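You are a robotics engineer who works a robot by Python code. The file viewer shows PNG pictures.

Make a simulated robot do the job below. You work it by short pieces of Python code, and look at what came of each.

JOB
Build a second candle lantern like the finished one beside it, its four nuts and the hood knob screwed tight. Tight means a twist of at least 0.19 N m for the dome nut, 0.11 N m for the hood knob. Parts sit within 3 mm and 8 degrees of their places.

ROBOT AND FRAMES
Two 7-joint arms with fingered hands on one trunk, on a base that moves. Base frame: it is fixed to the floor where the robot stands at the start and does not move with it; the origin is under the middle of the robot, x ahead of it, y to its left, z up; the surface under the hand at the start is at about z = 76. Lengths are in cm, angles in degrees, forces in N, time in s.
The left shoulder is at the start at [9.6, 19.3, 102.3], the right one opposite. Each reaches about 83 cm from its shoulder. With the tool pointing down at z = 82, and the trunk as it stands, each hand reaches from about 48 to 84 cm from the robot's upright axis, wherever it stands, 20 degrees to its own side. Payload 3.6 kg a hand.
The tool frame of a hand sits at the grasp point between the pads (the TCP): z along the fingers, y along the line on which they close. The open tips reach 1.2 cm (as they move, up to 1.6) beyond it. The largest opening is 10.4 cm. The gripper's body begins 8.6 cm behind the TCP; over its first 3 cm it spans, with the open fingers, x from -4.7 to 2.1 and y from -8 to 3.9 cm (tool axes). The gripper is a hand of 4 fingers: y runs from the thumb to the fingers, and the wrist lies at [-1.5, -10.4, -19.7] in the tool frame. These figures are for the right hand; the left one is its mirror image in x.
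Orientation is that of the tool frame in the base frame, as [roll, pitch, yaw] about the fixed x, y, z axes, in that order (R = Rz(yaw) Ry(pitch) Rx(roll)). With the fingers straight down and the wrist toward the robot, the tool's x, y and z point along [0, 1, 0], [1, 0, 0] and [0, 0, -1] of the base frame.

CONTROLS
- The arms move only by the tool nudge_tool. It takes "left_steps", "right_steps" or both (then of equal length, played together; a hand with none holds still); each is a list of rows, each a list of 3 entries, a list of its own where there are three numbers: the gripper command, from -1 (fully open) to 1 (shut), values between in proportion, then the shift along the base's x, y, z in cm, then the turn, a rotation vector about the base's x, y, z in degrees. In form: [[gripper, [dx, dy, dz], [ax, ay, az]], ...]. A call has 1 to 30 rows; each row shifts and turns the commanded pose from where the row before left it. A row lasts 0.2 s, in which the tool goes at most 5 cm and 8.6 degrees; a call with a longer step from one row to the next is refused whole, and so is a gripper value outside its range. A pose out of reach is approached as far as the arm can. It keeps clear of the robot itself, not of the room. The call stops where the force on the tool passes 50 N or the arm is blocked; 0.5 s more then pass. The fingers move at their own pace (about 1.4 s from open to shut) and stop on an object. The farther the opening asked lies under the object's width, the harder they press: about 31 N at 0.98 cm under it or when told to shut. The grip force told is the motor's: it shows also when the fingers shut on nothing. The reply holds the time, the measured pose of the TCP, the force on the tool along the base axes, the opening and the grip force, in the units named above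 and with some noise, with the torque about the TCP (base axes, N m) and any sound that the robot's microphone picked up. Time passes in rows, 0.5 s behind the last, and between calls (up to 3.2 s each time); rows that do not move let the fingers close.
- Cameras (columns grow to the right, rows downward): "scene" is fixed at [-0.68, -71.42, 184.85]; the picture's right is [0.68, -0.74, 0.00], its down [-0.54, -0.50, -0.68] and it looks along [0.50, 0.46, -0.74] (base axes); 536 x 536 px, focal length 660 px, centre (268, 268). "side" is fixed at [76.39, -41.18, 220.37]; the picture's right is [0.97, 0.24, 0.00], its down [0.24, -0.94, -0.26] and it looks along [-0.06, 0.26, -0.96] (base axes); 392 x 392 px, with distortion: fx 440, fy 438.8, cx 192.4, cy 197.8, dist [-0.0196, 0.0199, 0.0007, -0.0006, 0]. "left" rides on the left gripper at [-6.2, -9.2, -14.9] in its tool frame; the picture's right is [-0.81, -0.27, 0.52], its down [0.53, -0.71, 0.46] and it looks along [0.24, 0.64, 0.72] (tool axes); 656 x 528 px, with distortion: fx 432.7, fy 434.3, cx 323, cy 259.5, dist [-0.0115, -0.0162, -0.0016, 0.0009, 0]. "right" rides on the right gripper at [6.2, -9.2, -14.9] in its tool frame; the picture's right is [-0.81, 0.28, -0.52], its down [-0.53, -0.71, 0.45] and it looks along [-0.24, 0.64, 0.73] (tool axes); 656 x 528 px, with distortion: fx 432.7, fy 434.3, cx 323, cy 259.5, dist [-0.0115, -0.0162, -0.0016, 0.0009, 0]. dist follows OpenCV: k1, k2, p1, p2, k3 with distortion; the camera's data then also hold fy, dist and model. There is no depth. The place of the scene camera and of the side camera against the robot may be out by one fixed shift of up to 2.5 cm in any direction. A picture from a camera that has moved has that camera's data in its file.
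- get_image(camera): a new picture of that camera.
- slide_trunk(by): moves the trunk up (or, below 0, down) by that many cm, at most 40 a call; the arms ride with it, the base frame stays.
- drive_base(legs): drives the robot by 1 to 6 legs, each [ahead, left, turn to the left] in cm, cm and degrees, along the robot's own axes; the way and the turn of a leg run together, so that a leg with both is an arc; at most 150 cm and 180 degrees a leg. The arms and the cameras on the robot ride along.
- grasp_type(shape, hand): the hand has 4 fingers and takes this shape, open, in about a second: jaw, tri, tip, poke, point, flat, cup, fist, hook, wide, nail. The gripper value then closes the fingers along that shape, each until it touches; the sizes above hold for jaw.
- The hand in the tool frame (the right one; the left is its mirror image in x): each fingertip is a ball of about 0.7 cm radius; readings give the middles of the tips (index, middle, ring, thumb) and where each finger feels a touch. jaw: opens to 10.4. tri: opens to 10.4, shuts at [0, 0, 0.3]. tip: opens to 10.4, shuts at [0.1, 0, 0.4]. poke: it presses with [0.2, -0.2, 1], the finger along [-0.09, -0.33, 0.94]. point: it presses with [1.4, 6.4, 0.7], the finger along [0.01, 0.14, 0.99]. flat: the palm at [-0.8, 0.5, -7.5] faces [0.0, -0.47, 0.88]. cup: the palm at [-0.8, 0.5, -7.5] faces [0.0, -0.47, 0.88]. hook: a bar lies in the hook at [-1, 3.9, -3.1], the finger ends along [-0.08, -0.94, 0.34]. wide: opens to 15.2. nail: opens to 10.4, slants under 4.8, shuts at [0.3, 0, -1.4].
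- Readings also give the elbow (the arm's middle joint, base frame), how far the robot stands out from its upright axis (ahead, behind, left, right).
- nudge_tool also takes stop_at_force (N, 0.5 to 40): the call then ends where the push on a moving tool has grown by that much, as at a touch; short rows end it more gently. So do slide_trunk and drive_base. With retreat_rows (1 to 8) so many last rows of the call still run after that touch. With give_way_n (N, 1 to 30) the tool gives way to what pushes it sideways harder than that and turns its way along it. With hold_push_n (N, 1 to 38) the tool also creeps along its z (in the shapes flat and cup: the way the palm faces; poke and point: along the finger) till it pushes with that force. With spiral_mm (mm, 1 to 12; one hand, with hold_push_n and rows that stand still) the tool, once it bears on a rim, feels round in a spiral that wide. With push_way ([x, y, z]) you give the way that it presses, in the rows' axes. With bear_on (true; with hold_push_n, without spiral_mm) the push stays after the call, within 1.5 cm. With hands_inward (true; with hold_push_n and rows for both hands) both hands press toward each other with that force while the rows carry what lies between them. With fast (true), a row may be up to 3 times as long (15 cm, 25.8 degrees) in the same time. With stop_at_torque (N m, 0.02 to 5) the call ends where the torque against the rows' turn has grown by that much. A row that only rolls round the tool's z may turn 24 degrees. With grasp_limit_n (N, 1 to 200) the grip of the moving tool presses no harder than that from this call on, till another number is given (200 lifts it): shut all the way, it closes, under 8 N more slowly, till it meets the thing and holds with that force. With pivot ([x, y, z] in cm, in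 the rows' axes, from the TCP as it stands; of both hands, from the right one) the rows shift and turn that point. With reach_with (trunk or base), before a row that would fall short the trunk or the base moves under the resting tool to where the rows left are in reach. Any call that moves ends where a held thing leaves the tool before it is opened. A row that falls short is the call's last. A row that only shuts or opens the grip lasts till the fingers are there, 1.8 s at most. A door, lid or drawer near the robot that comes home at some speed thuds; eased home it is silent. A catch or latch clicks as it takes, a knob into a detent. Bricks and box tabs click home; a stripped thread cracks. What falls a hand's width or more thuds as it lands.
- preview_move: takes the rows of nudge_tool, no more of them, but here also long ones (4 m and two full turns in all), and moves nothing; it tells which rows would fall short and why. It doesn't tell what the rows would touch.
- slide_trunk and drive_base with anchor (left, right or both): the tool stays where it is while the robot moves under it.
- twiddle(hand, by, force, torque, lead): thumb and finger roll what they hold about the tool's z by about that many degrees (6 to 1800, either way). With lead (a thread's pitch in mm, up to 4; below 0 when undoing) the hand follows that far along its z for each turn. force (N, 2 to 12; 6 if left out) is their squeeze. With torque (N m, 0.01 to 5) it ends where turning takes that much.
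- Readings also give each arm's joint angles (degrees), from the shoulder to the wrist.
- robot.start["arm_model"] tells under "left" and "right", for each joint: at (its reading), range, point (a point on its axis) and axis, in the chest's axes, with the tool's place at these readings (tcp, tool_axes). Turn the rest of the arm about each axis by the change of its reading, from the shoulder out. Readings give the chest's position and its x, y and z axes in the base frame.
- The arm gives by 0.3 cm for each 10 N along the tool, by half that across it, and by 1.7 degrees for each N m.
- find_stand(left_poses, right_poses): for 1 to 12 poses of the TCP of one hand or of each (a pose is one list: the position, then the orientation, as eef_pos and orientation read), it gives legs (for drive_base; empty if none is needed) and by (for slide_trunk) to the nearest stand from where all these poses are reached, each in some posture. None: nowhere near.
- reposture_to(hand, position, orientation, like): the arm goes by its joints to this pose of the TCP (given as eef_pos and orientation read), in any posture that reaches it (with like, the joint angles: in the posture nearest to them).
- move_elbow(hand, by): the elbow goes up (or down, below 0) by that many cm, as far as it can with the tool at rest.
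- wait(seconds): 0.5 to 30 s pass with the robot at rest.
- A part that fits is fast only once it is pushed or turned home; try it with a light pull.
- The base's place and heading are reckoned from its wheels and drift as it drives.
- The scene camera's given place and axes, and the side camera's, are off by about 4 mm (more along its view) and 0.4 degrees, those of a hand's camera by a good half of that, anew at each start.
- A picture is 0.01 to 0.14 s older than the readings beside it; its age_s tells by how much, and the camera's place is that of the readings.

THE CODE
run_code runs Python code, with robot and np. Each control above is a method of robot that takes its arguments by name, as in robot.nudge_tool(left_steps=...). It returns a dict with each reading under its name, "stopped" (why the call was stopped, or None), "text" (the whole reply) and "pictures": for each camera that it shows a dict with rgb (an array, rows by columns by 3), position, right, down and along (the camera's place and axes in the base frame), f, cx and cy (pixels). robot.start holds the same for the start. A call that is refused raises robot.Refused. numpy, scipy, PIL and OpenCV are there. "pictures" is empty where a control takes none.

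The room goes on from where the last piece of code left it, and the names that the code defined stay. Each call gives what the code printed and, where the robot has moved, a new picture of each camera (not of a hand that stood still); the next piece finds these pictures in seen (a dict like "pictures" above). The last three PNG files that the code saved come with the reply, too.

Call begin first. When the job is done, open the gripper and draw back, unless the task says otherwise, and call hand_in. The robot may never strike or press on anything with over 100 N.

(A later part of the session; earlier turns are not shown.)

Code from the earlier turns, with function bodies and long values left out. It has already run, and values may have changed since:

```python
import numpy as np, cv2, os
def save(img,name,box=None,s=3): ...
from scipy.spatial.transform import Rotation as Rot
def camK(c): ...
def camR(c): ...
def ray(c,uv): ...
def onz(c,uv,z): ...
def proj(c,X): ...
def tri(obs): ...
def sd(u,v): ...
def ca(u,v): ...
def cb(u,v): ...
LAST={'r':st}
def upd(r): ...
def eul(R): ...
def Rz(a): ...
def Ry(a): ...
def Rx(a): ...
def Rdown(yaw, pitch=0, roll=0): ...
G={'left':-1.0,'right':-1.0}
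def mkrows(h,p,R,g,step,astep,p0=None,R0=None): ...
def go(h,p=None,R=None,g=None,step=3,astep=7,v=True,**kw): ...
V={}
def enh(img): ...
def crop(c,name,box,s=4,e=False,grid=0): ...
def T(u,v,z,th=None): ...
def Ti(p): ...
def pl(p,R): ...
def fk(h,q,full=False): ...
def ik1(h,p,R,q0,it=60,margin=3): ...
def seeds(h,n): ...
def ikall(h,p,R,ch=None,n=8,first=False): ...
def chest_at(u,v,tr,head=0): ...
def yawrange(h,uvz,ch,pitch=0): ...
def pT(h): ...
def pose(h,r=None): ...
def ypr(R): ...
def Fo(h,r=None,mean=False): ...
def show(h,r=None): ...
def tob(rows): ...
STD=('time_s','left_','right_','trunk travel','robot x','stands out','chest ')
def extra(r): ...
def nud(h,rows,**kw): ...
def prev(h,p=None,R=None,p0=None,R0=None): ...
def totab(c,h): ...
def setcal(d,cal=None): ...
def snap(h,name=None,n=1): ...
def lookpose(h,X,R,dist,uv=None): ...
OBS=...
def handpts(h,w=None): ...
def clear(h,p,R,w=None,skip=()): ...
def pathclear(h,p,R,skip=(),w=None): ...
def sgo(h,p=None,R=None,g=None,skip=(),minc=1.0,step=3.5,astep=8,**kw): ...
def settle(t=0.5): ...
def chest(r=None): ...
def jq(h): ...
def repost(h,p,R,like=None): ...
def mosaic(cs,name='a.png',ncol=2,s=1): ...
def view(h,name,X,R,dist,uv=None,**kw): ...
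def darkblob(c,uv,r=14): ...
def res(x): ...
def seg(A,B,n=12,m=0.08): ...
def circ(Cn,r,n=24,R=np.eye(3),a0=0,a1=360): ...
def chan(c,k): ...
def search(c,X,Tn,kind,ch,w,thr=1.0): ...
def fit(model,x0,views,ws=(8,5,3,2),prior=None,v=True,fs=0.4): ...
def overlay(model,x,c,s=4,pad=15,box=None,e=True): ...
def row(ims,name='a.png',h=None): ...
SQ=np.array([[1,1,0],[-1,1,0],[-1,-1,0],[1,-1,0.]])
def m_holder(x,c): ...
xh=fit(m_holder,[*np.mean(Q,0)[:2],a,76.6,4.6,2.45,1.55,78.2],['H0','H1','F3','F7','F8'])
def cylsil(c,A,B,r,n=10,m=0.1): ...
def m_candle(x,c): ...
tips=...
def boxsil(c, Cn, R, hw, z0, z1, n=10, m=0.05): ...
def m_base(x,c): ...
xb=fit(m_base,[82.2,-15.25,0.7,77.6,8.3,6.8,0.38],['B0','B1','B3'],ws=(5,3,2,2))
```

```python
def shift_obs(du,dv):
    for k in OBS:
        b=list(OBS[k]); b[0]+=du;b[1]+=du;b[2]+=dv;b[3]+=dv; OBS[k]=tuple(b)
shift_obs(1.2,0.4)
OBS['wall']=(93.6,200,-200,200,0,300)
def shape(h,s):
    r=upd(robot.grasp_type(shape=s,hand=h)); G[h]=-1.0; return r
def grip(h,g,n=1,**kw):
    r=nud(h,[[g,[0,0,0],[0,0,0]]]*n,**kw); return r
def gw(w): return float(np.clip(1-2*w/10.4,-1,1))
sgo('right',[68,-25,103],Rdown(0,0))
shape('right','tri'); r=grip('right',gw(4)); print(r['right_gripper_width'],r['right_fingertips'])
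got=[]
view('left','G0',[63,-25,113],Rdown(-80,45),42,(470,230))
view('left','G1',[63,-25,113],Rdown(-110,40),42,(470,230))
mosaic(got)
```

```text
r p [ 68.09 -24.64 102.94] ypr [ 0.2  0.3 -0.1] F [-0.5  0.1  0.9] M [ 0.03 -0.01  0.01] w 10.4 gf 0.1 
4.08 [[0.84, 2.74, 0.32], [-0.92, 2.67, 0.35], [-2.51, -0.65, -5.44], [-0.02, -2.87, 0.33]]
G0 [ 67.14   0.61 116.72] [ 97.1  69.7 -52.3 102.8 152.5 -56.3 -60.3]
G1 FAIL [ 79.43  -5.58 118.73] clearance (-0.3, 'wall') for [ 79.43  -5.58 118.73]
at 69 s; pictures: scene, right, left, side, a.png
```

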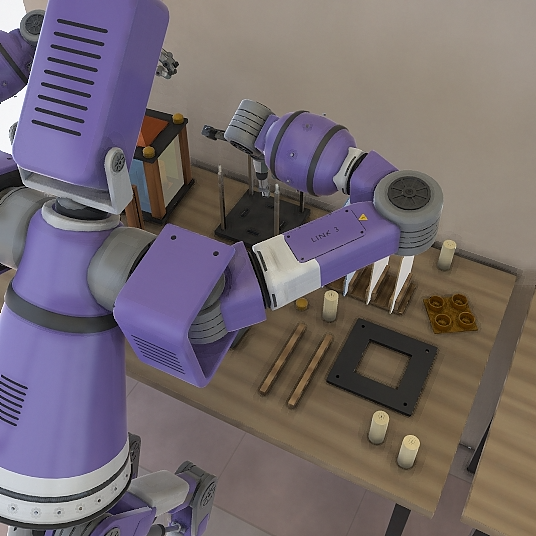

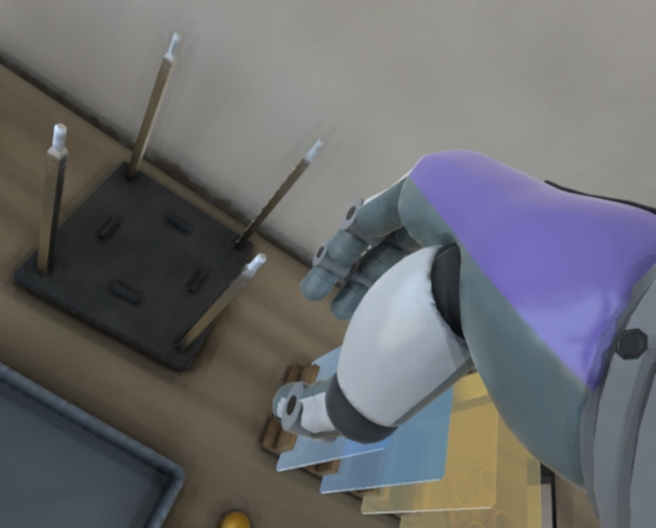

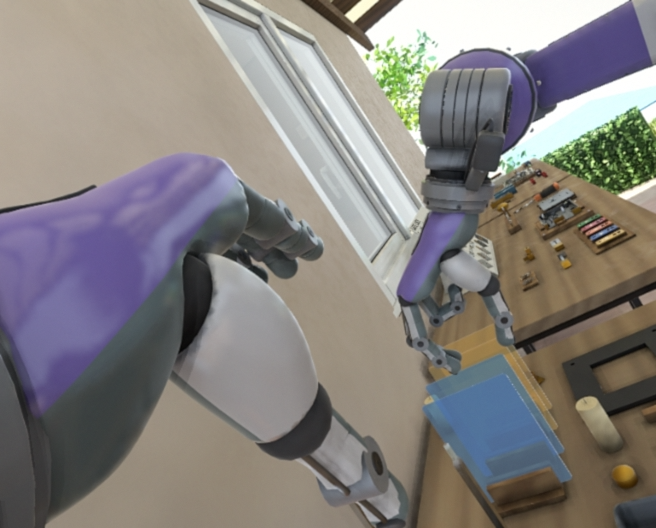

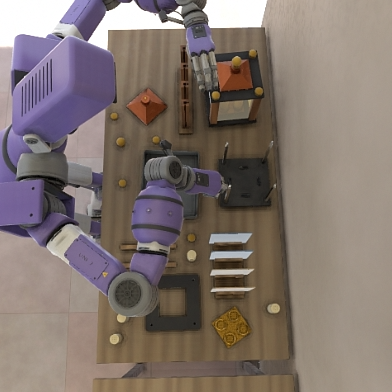

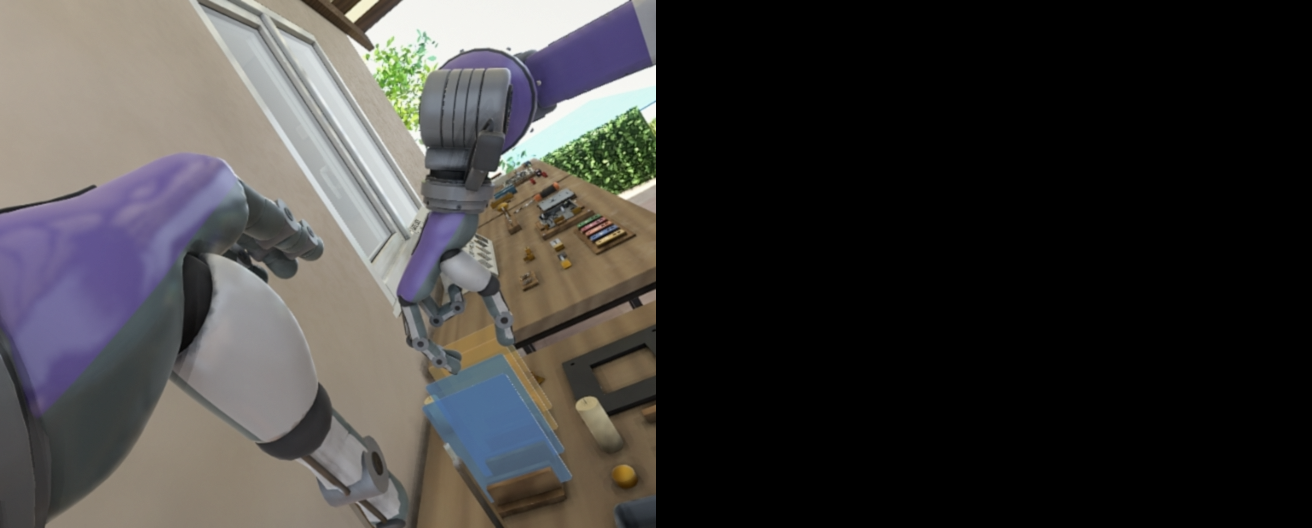

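```python
def rectify(c,O,ex,ey,xr,yr,s=25,grid=2,e=False,lines=True):
    c=V[c] if isinstance(c,str) else c
    xs=np.arange(xr[0],xr[1],1/s); ys=np.arange(yr[0],yr[1],1/s); Xg,Yg=np.meshgrid(xs,ys)
    Pw=np.array(O,float)+Xg[...,None]*np.array(ex,float)+Yg[...,None]*np.array(ey,float)
    K,d=camK(c); Y=(Pw-c['position'])@camR(c).T; x=Y[...,0]/Y[...,2];y=Y[...,1]/Y[...,2]; r2=x*x+y*y; k=1+d[0]*r2+d[1]*r2*r2
    xd=x*k+2*d[2]*x*y+d[3]*(r2+2*x*x); yd=y*k+d[2]*(r2+2*y*y)+2*d[3]*x*y
    im=cv2.remap(c['rgb'],(K[0,0]*xd+K[0,2]).astype(np.float32),(K[1,1]*yd+K[1,2]).astype(np.float32),cv2.INTER_CUBIC)
    if e: im=enh(im)
    if grid:
        ov=im.copy()
        for x in np.arange(np.ceil(xr[0]/grid)*grid,xr[1],grid):
            X=int(round((x-xr[0])*s)); cv2.line(ov,(X,0),(X,im.shape[0] if lines else 10),(0,255,0),1); cv2.putText(im,'%g'%round(x,2),(X+2,12),0,0.4,(255,255,0),1); cv2.putText(ov,'%g'%round(x,2),(X+2,12),0,0.4,(255,255,0),1)
        for y in np.arange(np.ceil(yr[0]/grid)*grid,yr[1],grid):
            Yy=int(round((y-yr[0])*s)); cv2.line(ov,(0,Yy),(im.shape[1] if lines else 10,Yy),(0,255,0),1); cv2.putText(im,'%g'%round(y,2),(2,Yy-2),0,0.4,(255,255,0),1); cv2.putText(ov,'%g'%round(y,2),(2,Yy-2),0,0.4,(255,255,0),1)
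        im=cv2.addWeighted(im,0.65,ov,0.35,0)
    return im
p,R=pose('right'); a=rectify('G0',p,-R[:,1],R[:,2],(-8,18),(-26,3))
sgo('right',[68,-20,103],Rdown(75,0)); settle(); snap('left','G1',2)
p,R=pose('right'); b=rectify('G1',p-R[:,1]*4,R[:,0],R[:,2],(-13,13),(-26,3))
row([a,b])
```

```text
r p [ 68.04 -20.07 103.13] ypr [75.2  0.2  0. ] F [-0.3 -0.8 -0.4] M [-0.02 -0.04 -0.03] w 4.1 gf 0.1
at 72 s; pictures: scene, right, side, a.png
```

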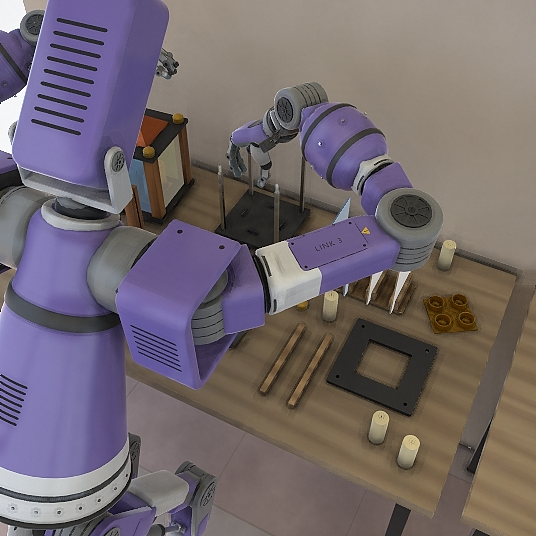

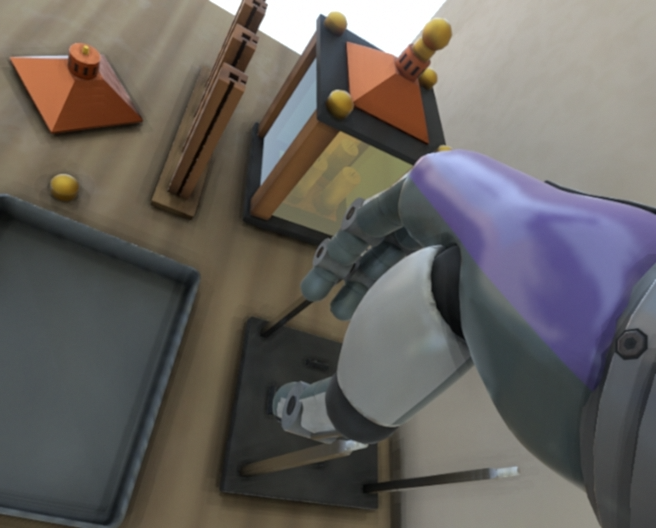

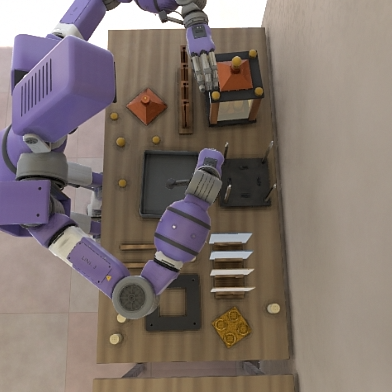

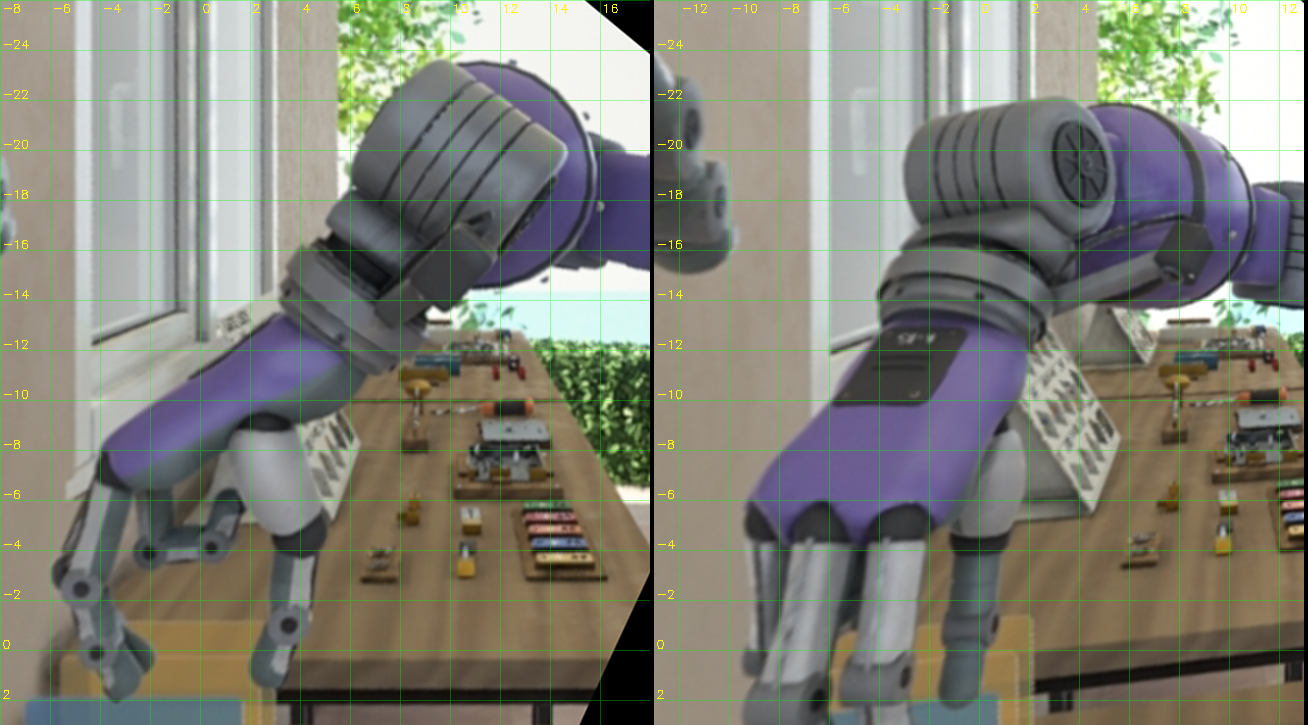

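```python
def handpts(h,w=None):
    w=LAST['r'][h+'_gripper_width'] if w is None else w
    y=w/2+0.7; k=max(y+2.0,4.0) if w<7 else y+0.8
    pts=[(0.8,y,0.35,.75),(-1.0,y,.35,.75),(0,-y,.3,.75),(0.8,k,-2.8,.9),(-1.2,k,-2.8,.9),(0.8,(y+k)/2+.3,-1,.85),(-1.2,(y+k)/2+.3,-1,.85),(0,-y-.7,-1.3,.8),(0.2,-max(y*.8+1.6,3),-4.4,1.1),
         (1,3.3,-7,1.2),(-1.3,3.3,-7,1.2),(-3.5,3.3,-7,1.2),(0.2,-3.2,-7,1.9),(-1.3,0,-9.5,2.2),(-3,0,-9.5,1.7),(-1.4,-3.5,-11.3,2.6),(-1.5,-6,-13.7,3.3),(-1.5,-8.2,-16.7,3.3),(-1.5,-10.4,-19.7,4.7),(6.5,-9.7,-15.5,1.6),(4,-8.5,-14.2,0.8),(2.3,-7.8,-13.4,0.8)]
    if LAST['r'][h+'_shape'] in('jaw','wide'): pts+=[(-2.8,y,0,.75),(-3.4,k,-2.8,.9)]
    else: pts+=[(-3.3,2,-4,.9),(-2.6,-.5,-5,.9)]
    a=np.array(pts,float)
    if h=='left': a[:,0]*=-1
    return a
BC=np.array([82.31,-15.25]); BA=0.45
def rod(k):
    s_={'FL':(-1,1),'FR':(-1,-1),'BL':(1,1),'BR':(1,-1)}[k]; return BC+(Rz(BA)@np.array([*s_,0])*6.8)[:2]
OBS.pop('rods',None)
for k in('FL','FR','BL','BR'):
    q=rod(k); OBS[k]=(q[0]-.4,q[0]+.4,q[1]-.4,q[1]+.4,76,96.8)
sgo('right',[62,-45,104],Rdown(33,0))
ha=xh[2]+90; cup=np.array([xh[0],xh[1],0])+Rz(ha)@np.array([-2.5,2.5,0]); print(ha,cup)
sgo('right',[cup[0]-3,cup[1]-3,100],Rdown(ha,0)); 
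sgo('right',[cup[0],cup[1]-1,88],Rdown(ha,0),g=gw(3.7)); settle(); snap('right','H2',2)
sgo('right',[cup[0],cup[1],81],Rdown(ha,0)); settle(); snap('right','H3',2); print(jq('right'),LAST['r']['right_fingertips'])
for n in('H2','H3'): x_=fit(m_holder,xh,[n],prior=[9,9,9,.001,.001,.001,.001,.001])
row([overlay(m_holder,x_,n,3) for n in ['H2','H3']],h=500)
```

```text
r p [ 61.83 -45.   103.88] ypr [32.9 -0.2  0.3] F [-0.7  0.4  0.8] M [-0.01 -0.02  0.03] w 4.13 gf 0.1 
33.100244767549384 [ 72.59 -61.94   0.  ]
r p [ 69.7  -64.88 100.1 ] ypr [33.1 -0.1 -0.3] F [-0.  -0.5 -0.3] M [ 0.01 -0.01 -0.01] w 4.13 gf 0.0 
r p [ 72.71 -63.18  88.13] ypr [33.1 -0.1  0. ] F [-1.  -1.   0.6] M [-0.03 -0.02 -0.02] w 3.64 gf 0.1 
r p [ 72.57 -61.82  80.9 ] ypr [33.1  0.4  0.1] F [-0.4 -0.2  0.1] M [ 0.01 -0.    0.02] w 3.65 gf 0.1 
[ 89.8  72.4 -83.8  66.3 125.5 -42.8 -60.3] [[0.92, 2.6, 0.37], [-0.9, 2.61, 0.37], [-2.51, -0.65, -5.44], [0.0, -2.56, 0.27]]
fit [ 76.18 -62.71 -56.78  76.25   4.67   2.53   1.58  77.75] n 144 med 0.09 inl 0.94
fit [ 76.38 -62.66 -57.33  76.25   4.61   2.5    1.56  77.75] n 24 med 0.18 inl 0.79
at 79 s; pictures: scene, right, side, a.png
```

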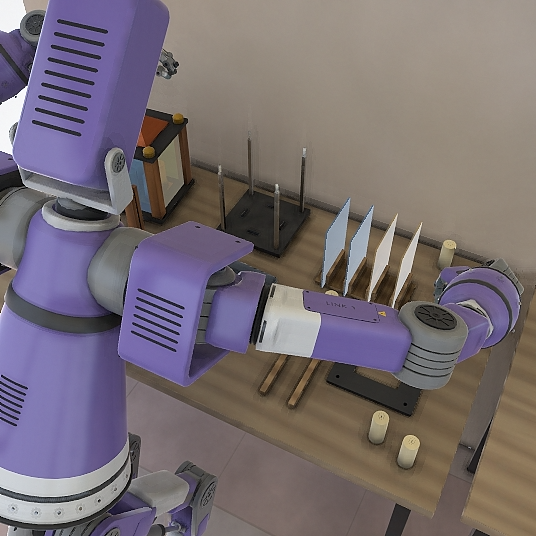

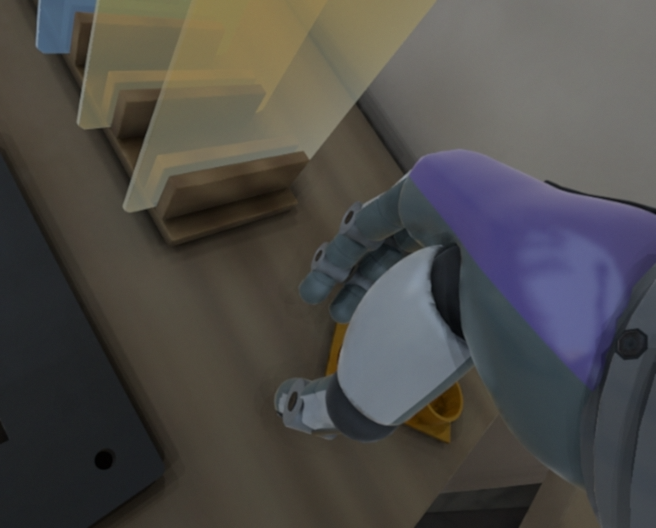

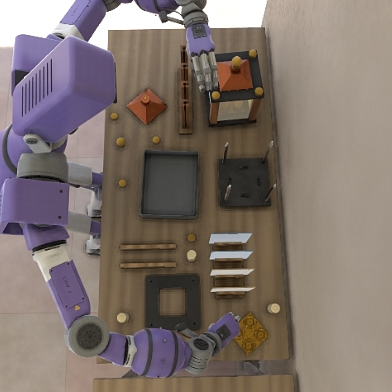

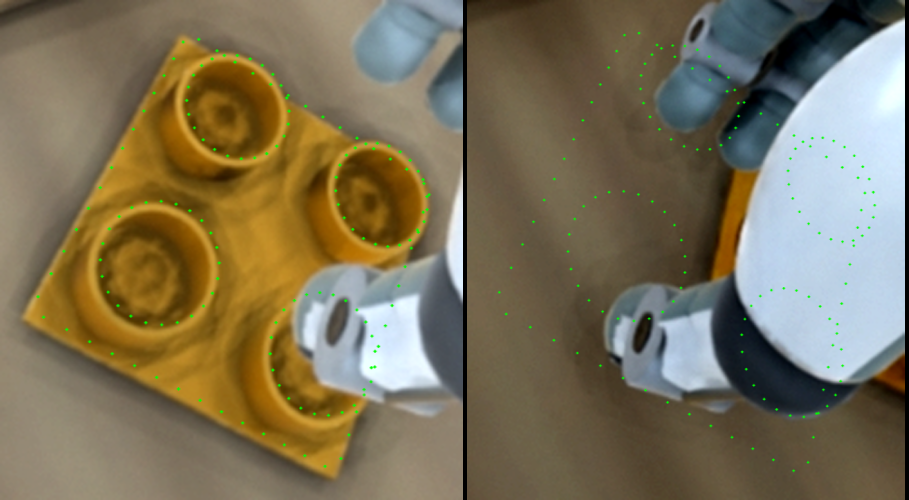

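```python
print(LAST['r']['text'])
LOG=[]
def upd(r):
    LAST['r']=r; LOG.append(r['text'])
    L=[l for l in r['text'].split('\n') if not l.startswith(STD)]
    if L: print('   >>',' | '.join(L)[:400])
    return r
sgo('right',[cup[0],cup[1]-1,90],None,step=2)
sgo('right',[70,-68,96],Rdown(0,-15),step=2.5); settle(); snap('right','H4',2)
crop(seen['side'],'a.png',(200,290,300,390),6)
```

```text
time_s: 78.8
left_eef_pos: [64.55, 18.52, 116.68]
left_orientation: [135.2, 0.2, 25.6]
left_contact_force: [-0.6, 1.0, -0.2]
left_mean force: [-0.28, -0.28, -0.2]
left_moment: [0.01, 0.04, 0.0]
left_gripper_width: 10.37
left_finger_force: 0.0
left_shape: jaw
left_fingertips: [[-0.68, 5.76, 0.25], [1.08, 5.92, 0.45], [2.85, 6.02, -0.07], [0.01, -5.9, 0.14]]
left_joint angles: [96.4, 69.5, -51.2, 102.8, 152.0, -56.5, -59.8]
left_elbow: [29.66, 42.5, 114.02]
right_eef_pos: [86.46, -40.18, 80.89]
right_orientation: [179.6, -0.1, 138.6]
right_contact_force: [-0.5, 0.3, 1.6]
right_mean force: [0.25, -0.01, -0.21]
right_moment: [0.02, -0.01, -0.01]
right_gripper_width: 3.65
right_finger_force: 0.1
right_shape: tri
right_fingertips: [[0.92, 2.6, 0.37], [-0.9, 2.61, 0.37], [-2.51, -0.65, -5.44], [0.0, -2.56, 0.27]]
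right_joint angles: [89.8, 72.4, -83.8, 66.3, 125.5, -42.8, -60.3]
right_elbow: [53.87, -50.33, 111.47]
trunk travel left (down, up): [-40.2, 13.4]
robot x, y, heading: [23.72, -8.6, 15.6]
stands out: [58.2, 26.0, 54.8, 61.9]
chest position: [28.61, -7.48, 117.81]
chest axes: [[0.8498, 0.2392, -0.4697], [-0.271, 0.9626, 0.0], [0.4521, 0.1273, 0.8828]]
   >> right joints allow a turn about the tool's z of: [190.0, -40.0]
r p [ 72.58 -62.77  90.2 ] ypr [33.1  0.4  0.1] F [1.1 0.1 0.5] M [ 0.02 -0.01 -0.01] w 3.65 gf 0.1 
   >> right joints allow a turn about the tool's z of: [130.0, -40.0]
r p [ 70.05 -68.13  95.81] ypr [ -0.1 -14.9  -0.1] F [0.1 0.2 0.2] M [-0.03 -0.    0.04] w 3.65 gf 0.1
at 82 s; pictures: scene, right, side, a.png
```

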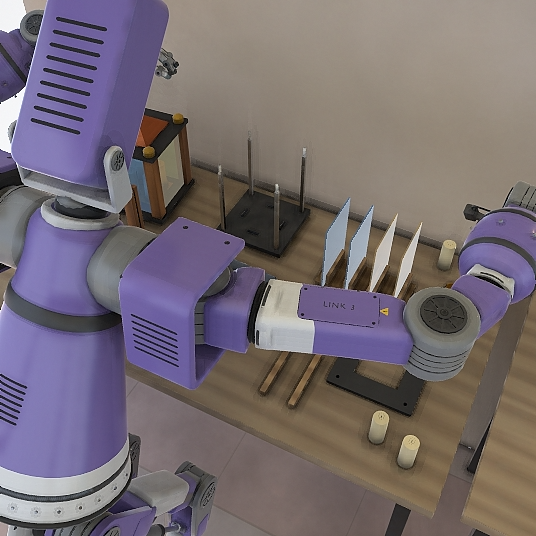

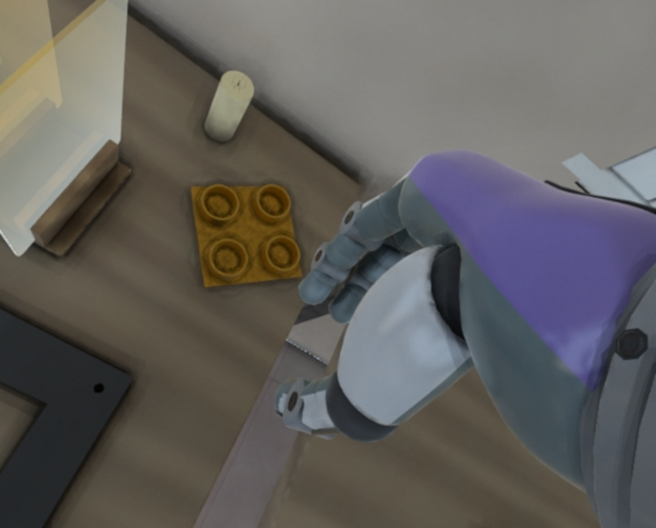

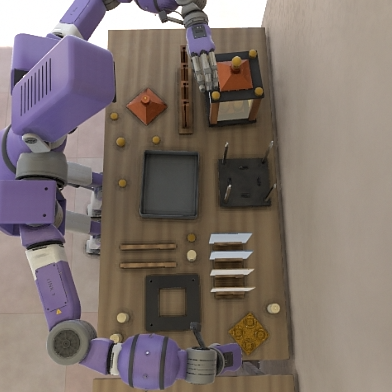

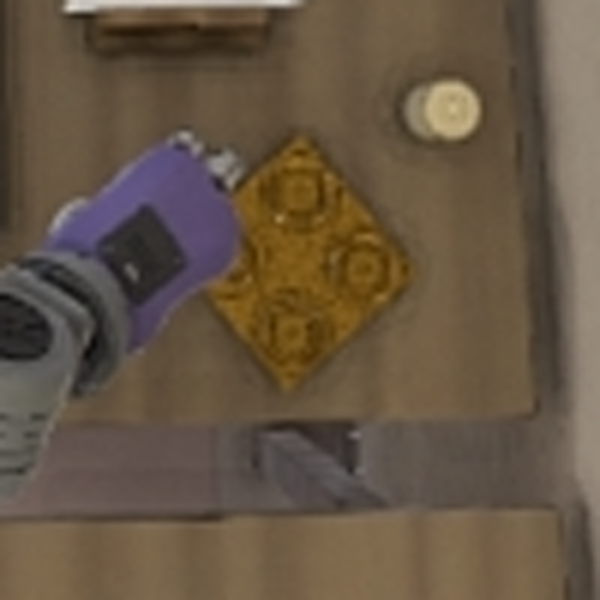

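```python
def upd(r):
    LAST['r']=r; LOG.append(r['text'])
    L=[l for l in r['text'].split('\n') if not l.startswith(STD) and 'joints allow' not in l]
    if L: print('   >>',' | '.join(L)[:500])
    return r
def fitp(model,x0,views,free,ws=(8,5,3,2),**kw):
    x0=np.array(x0,float)
    def m(y,c):
        x=x0.copy(); x[free]=y; return model(x,c)
    y=fit(m,x0[free],views,ws,**kw); x=x0.copy(); x[free]=y; return x
Q=np.array([onz(V['H4'],p,76.3) for p in[(191,186),(289,184),(301,277),(205,287)]]);print(Q)
a=np.degrees(np.arctan2(*(Q[1]-Q[0])[1::-1]))
xh[:3]=[*Q.mean(0)[:2],a]; xh=fitp(m_holder,xh,['H4'],[0,1,2])
sgo('left',[55,22,120],Rdown(-20,15))
ha=xh[2]+90; cup=np.array([xh[0],xh[1],0])+Rz(ha)@np.array([-2.5,2.5,0]); print(ha,cup)
print(prev('right',[cup[0],cup[1],77.5],Rdown(ha)))
```

```text
[[ 82.31 -58.44  76.3 ]
 [ 88.42 -65.85  76.3 ]
 [ 80.7  -71.35  76.3 ]
 [ 75.09 -64.22  76.3 ]]
fit [ 81.53 -64.86 -51.47] n 150 med 0.11 inl 0.95
l p [ 55.02  22.07 120.02] ypr [-20.4  14.9   0.2] F [-0.5  0.1  0.5] M [-0.03  0.01  0.  ] w 10.37 gf 0.1 
38.528876433374926 [ 78.02 -64.47   0.  ]
right hand would fall short: row 3 (row 3: the arm is stretched; short by 0.9 cm and 2.0 degrees; the last pose is in reach with the trunk moved by -15.0 cm; with reach_with the robot looks for a place from which the rows are in reach)
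right fingertips at the last pose, as now bent (base frame): [[93.2, -38.6, 77.0], [94.6, -39.6, 77.0], [94.0, -43.2, 82.9], [90.8, -43.3, 77.2]]
at 85 s; pictures: scene, left, side
```

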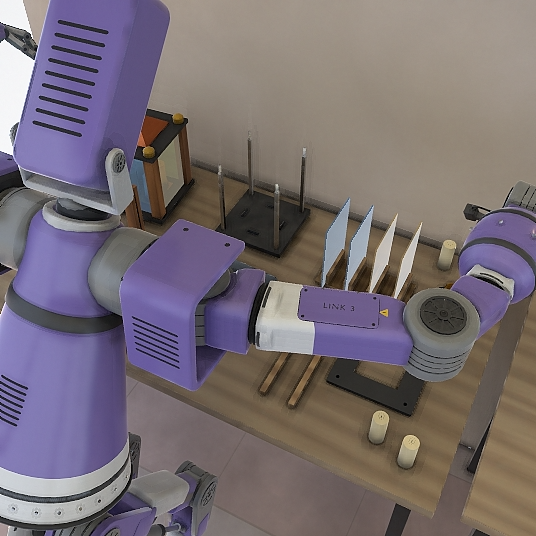

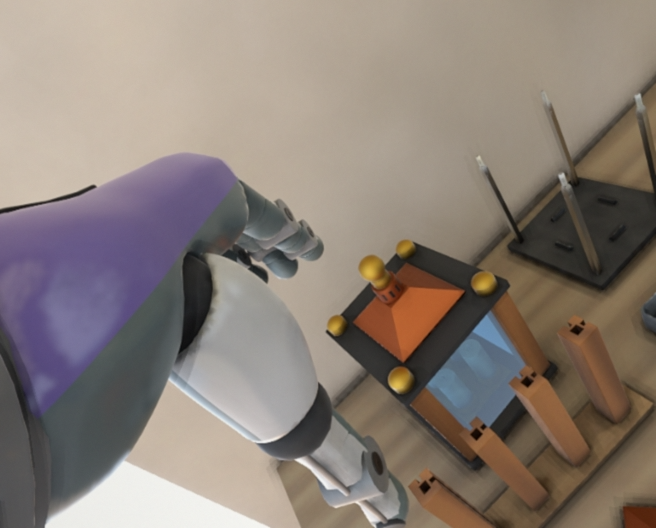

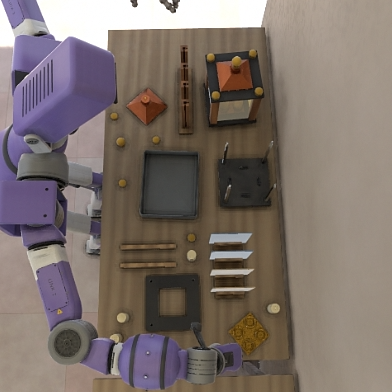

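```python
r=upd(robot.slide_trunk(by=-8,stop_at_force=10)); print(r['stopped'],r['chest position']); show('left');show('right')
sgo('right',[cup[0],cup[1]-1,87],Rdown(ha,0),step=2); settle(); snap('right','H2',2)
xh=fitp(m_holder,xh,['H2'],[0,1,2])
ha=xh[2]+90; cup=np.array([xh[0],xh[1],0])+Rz(ha)@np.array([-2.5,2.5,0]); print(ha,cup)
sgo('right',[cup[0],cup[1],80.5],Rdown(ha,0),step=1.5); settle(); snap('right','H3',2); print(jq('right'))
x_=fitp(m_holder,xh,['H3'],[0,1,2])
row([overlay(m_holder,x_,n,3) for n in ['H2','H3']],h=500)
```

```text
None [30.13, -6.94, 109.83]
l p [ 54.95  22.06 112.16] ypr [-20.4  15.    0.2] F [0.1 0.2 0.1] M [-0.01  0.   -0.01] w 10.37 gf 0.1 
r p [ 70.   -68.06  87.78] ypr [  0.  -15.1   0. ] F [0.6 0.3 0.2] M [-0.01 -0.01 -0.01] w 3.65 gf 0.0 
r p [ 78.13 -65.48  86.93] ypr [38.5 -0.4 -0. ] F [-0.8 -0.3 -0.1] M [-0.03 -0.03 -0.01] w 3.65 gf 0.0 
fit [ 81.51 -64.81 -51.35] n 134 med 0.15 inl 0.96
38.645650888840095 [ 78.   -64.42   0.  ]
r p [ 77.8  -64.43  80.55] ypr [38.9  0.1  0. ] F [ 0.3 -0.8  0.4] M [ 0.04 -0.02  0.01] w 3.65 gf 0.1 
[ 83.5  56.6 -27.2  48.2  88.6 -77.1 -62.6]
fit [ 81.54 -64.6  -51.32] n 71 med 0.35 inl 0.69
at 94 s; pictures: scene, right, left, side, a.png
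```

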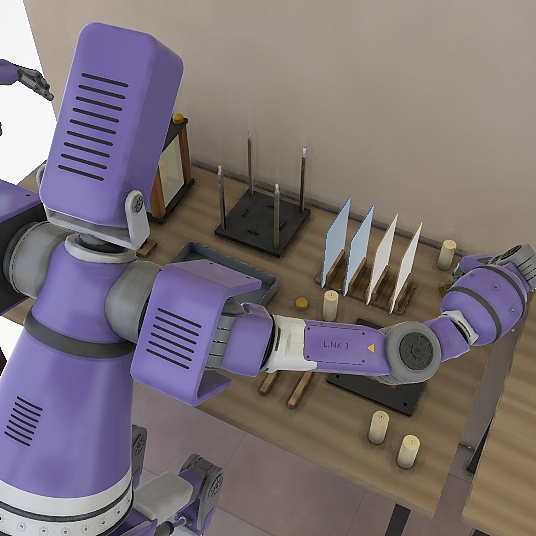

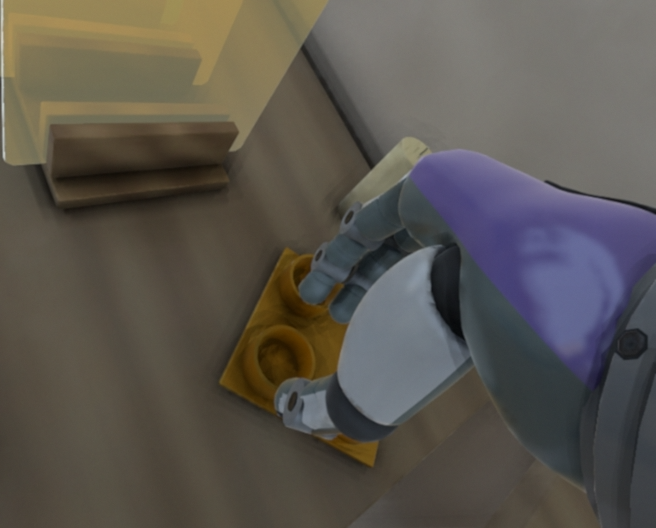

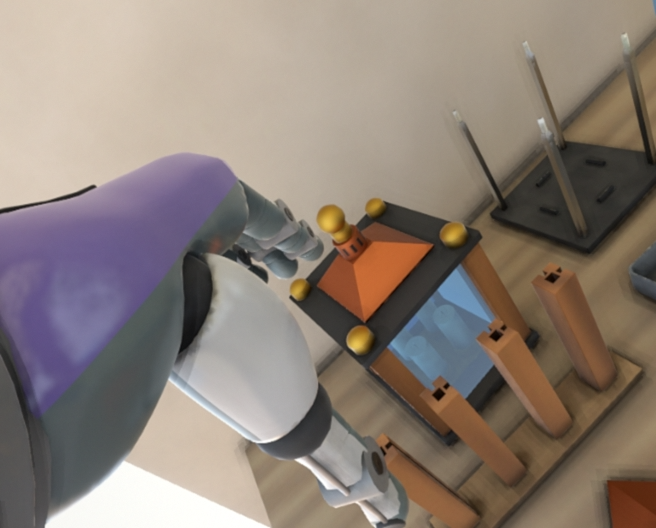

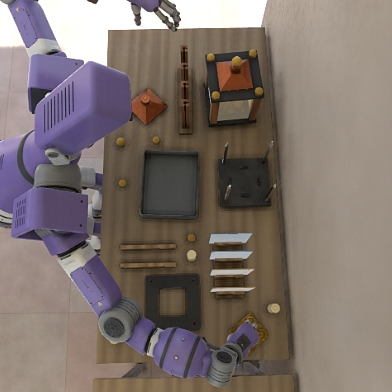

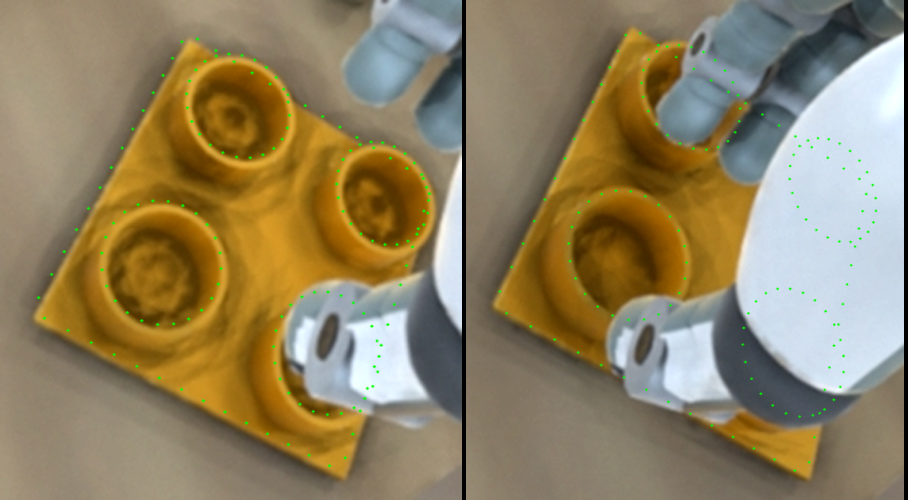

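```python
def m_holder2(x,c): return m_holder([x[0],x[1],x[2],x[3],4.61,2.5,1.56,x[3]+1.5],c)
x2=fit(m_holder2,[*xh[:3],76.25],['H2','H3','H4'],ws=(6,4,3,2))
def fine(h,p=None,R=None,tol=0.04,atol=0.2,n=4,v=True):
    p0,R0=pose(h); p=p0 if p is None else np.array(p,float); R=R0 if R is None else R
    for i in range(n):
        p0,R0=pose(h)
        if np.linalg.norm(p-p0)<tol and np.degrees(Rot.from_matrix(R@R0.T).magnitude())<atol: break
        r=nud(h,mkrows(h,p,R,G[h],1.5,4)+[[G[h],[0,0,0],[0,0,0]]])
        if r['stopped']: break
    if v: show(h)
def down(h,dz,f=3,step=0.25,d=None,**kw):
    d=np.array([0,0,-1.]) if d is None else np.array(d,float)/np.linalg.norm(d)
    n=int(np.ceil(dz/step-1e-6)); r=nud(h,[[G[h],(d*dz/n).tolist(),[0,0,0]]]*n,stop_at_force=f,**kw); show(h); return r
def rel(h,d,step=1.5,v=True,**kw):
    d=np.array(d,float); n=max(1,int(np.ceil(np.linalg.norm(d)/step-1e-6))); r=nud(h,[[G[h],(d/n).tolist(),[0,0,0]]]*n,**kw)
    if v or r['stopped']: show(h)
    return r
ha=x2[2]+90; cup=np.array([x2[0],x2[1],0])+Rz(ha)@np.array([-2.5,2.5,0]); print(ha,cup)
fine('right',[cup[0],cup[1],79.6],Rdown(ha))
down('right',2.4,2.5,0.2)
snap('right','H5');
```

```text
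fit [ 81.45 -64.83 -51.38  76.39] n 336 med 0.22 inl 0.87
38.62222094503872 [ 77.94 -64.44   0.  ]
r p [ 77.89 -64.51  79.67] ypr [38.9  0.1 -0.1] F [-0.3  0.2  0.3] M [-0.01 -0.01  0.  ] w 3.65 gf 0.1 
   >> stopped in row 10 (right hand): the force on the tool changed by as much as was asked; the commanded pose now lies on the row's line, as far along as the tool got
r p [ 77.88 -64.5   78.11] ypr [38.8  0.1 -0.1] F [-0.4  0.   0.6] M [ 0.05 -0.01 -0.05] w 3.71 gf 0.2 STOP stopped in row 10 (right hand): the force on the tool changed by as much as was asked; the commanded pose now lies on the row's line, as far along as the tool got
at 99 s; pictures: scene, right, side
```

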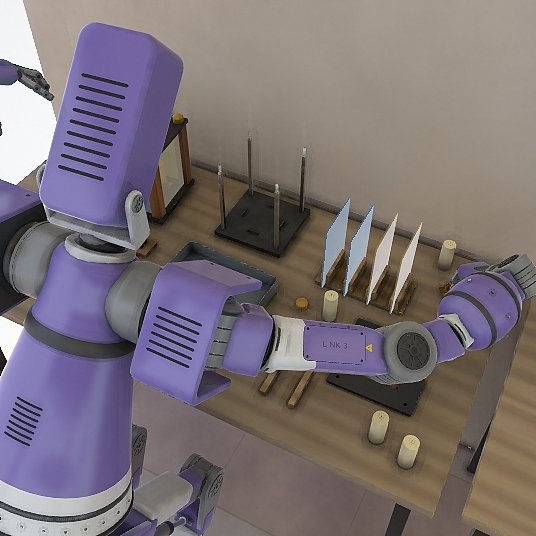

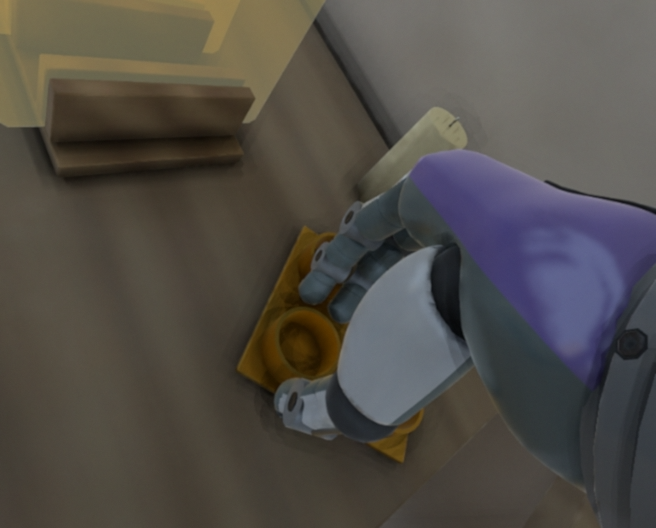

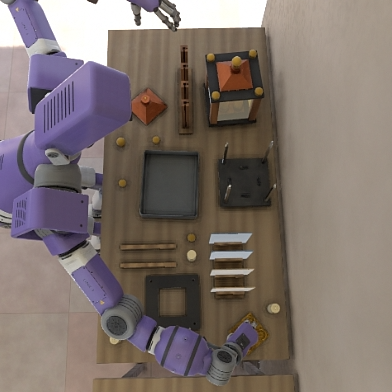

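```python
print([l for l in LAST['r']['text'].split('\n') if 'right' in l])
x3=fitp(m_holder2,x2,['H5'],[0,1,2],ws=(6,4,3,2))
def touch(h): return {k:v for k,v in LAST['r'].items() if k.startswith(h) and ('touch' in k or 'feel' in k or 'tips' in k)}
p,R=pose('right')
rel('right',-R[:,1]*0.22)
down('right',0.7,3,0.1); print(touch('right'))
snap('right','H6');x3=fitp(m_holder2,x2,['H6'],[0,1,2],ws=(6,4,3,2))
row([crop(V['H5'],None,(220,210,440,470),3,True),crop(V['H6'],None,(220,210,440,470),3,True)])
```

```text
['right_eef_pos: [92.28, -41.34, 78.11]', 'right_orientation: [179.9, 0.1, 144.3]', 'right_contact_force: [-0.4, -0.1, 0.6]', 'right_moment: [0.05, 0.0, -0.05]', 'right_gripper_width: 3.71', 'right_finger_force: 0.2', 'right_shape: tri', 'right_fingertips: [[0.92, 2.6, 0.37], [-0.83, 2.48, 0.26], [-2.51, -0.65, -5.44], [0.0, -2.56, 0.27]]', 'right_touch: [-, [-0.71, 3.58, 0.4], -, -]', 'right_joint angles: [82.3, 54.7, -26.8, 44.9, 88.3, -75.1, -65.6]', 'right_elbow: [59.39, -44.5, 98.24]', "right joints allow a turn about the tool's z of: [170.0, -10.0]", "stopped in row 10 (right hand): the force on the tool changed by as much as was asked; the commanded pose now lies on the row's line, as far along as the tool got"]
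fit [ 81.55 -64.81 -51.65] n 76 med 0.45 inl 0.68
r p [ 77.79 -64.34  77.95] ypr [38.8  0.1 -0.1] F [-0.9 -0.1 -0.1] M [ 0.02 -0.01  0.  ] w 3.68 gf 0.1 
   >> stopped in row 5 (right hand): the force on the tool changed by as much as was asked; the commanded pose now lies on the row's line, as far along as the tool got
r p [ 77.85 -64.58  77.94] ypr [38.8  0.2 -0.1] F [-0.6  1.   0.7] M [ 0.01 -0.03 -0.06] w 3.73 gf 0.0 STOP stopped in row 5 (right hand): the force on the tool changed by as much as was asked; the commanded pose now lies on the row's line, as far along as the tool got
{'right_fingertips': [[0.92, 2.6, 0.37], [-0.93, 2.58, 0.32], [-2.51, -0.65, -5.44], [0.0, -2.56, 0.27]], 'right_touch': [None, [-0.8, 3.81, 0.31], None, None]}
fit [ 81.48 -64.75 -51.35] n 72 med 0.73 inl 0.62
at 101 s; pictures: scene, side, a.png
```

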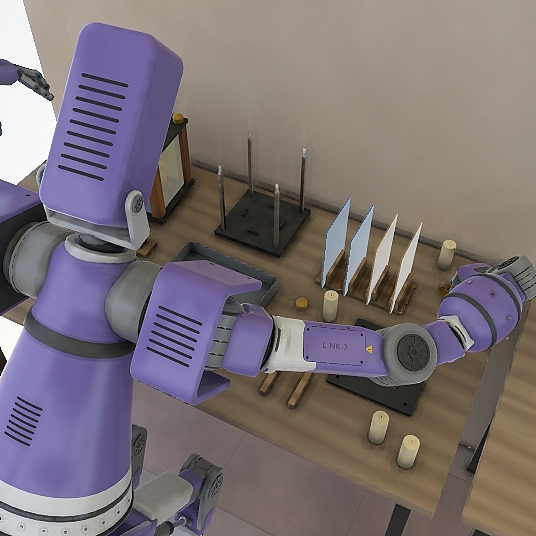

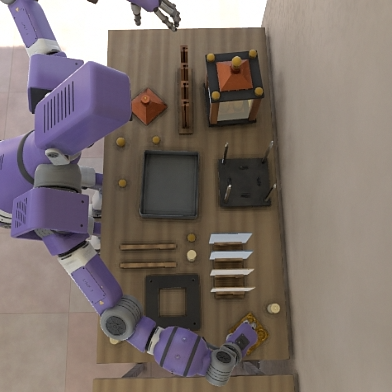

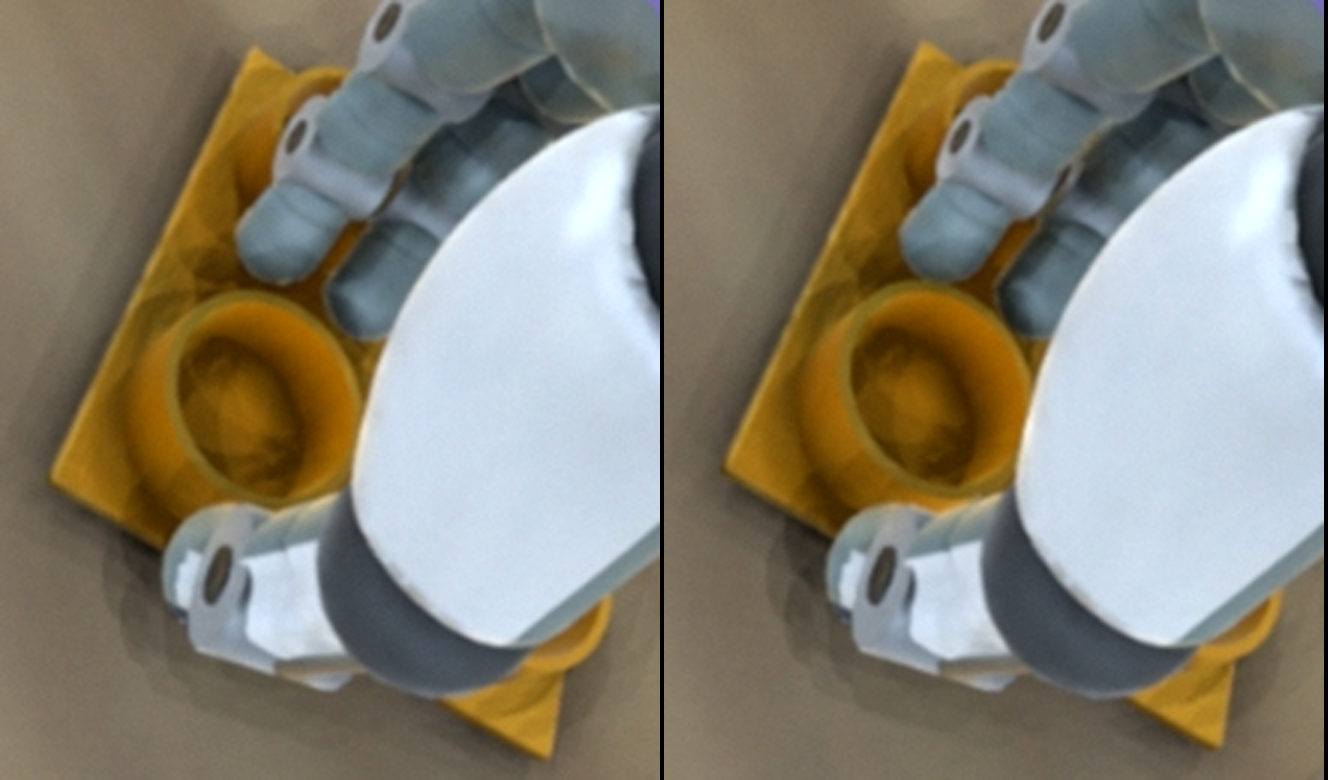

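```python
rel('right',[0,0,3],0.6); rel('right',[-2,-2,5])
shape('right','tip'); grip('right',gw(4.0)); print(LAST['r']['right_gripper_width'],touch('right'))
for yw in(-55,-45,-35):
    print(yw,[clear('right',np.r_[BC+[-2.5,2.5],79.0],Rdown(yw,0,ro),4.2,skip=('table',)) for ro in(20,25,30,35,40)])
for ro in(25,30,35): print(clear('right',np.r_[cup[:2],77.5],Rdown(ha-45,0,ro),4.2,skip=('table',)),prev('right',np.r_[cup[:2],77.5],Rdown(ha-45,0,ro))[:150])
print([len(ikall('right',np.r_[BC+[-2.5,2.5],z],Rdown(-45,0,30))) for z in(79,90,101)])
```

```text
r p [ 77.65 -64.63  80.83] ypr [38.7 -0.2 -0. ] F [-0.3  0.3  0.1] M [-0.03 -0.02 -0.01] w 3.72 gf 0.0 
r p [ 75.66 -66.58  85.87] ypr [38.7 -0.1 -0.1] F [ 0.4  0.1 -0.1] M [0.02 0.04 0.02] w 3.72 gf 0.0 
3.98 {'right_fingertips': [[0.06, 2.75, 0.36], [-0.91, -0.39, -4.74], [-2.51, -0.65, -5.44], [-0.02, -2.83, 0.31]]}
-55 [(0.5, 'FL'), (0.6, 'FL'), (0.8, 'FL'), (1.0, 'FL'), (0.9, 'FR')]
-45 [(1.0, 'FL'), (1.2, 'FL'), (1.3, 'FL'), (1.0, 'FR'), (0.7, 'FR')]
-35 [(1.6, 'FL'), (1.6, 'FL'), (1.2, 'FR'), (0.8, 'FR'), (0.4, 'FR')]
(6.8, 'c4') every row is in reach
right fingertips at the last pose, as now bent (base frame): [[95.0, -40.6, 77.2], [92.4, -44.0, 81.4], [92.4, -45.9, 81.5], [89
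(6.8, 'c4') every row is in reach
right fingertips at the last pose, as now bent (base frame): [[95.0, -40.6, 77.2], [92.4, -44.4, 81.2], [92.4, -46.2, 81.0], [89
(6.9, 'c4') every row is in reach
right fingertips at the last pose, as now bent (base frame): [[95.0, -40.5, 77.2], [92.5, -44.7, 80.9], [92.5, -46.5, 80.6], [89
[6, 5, 5]
at 106 s; pictures: scene, right, side
```

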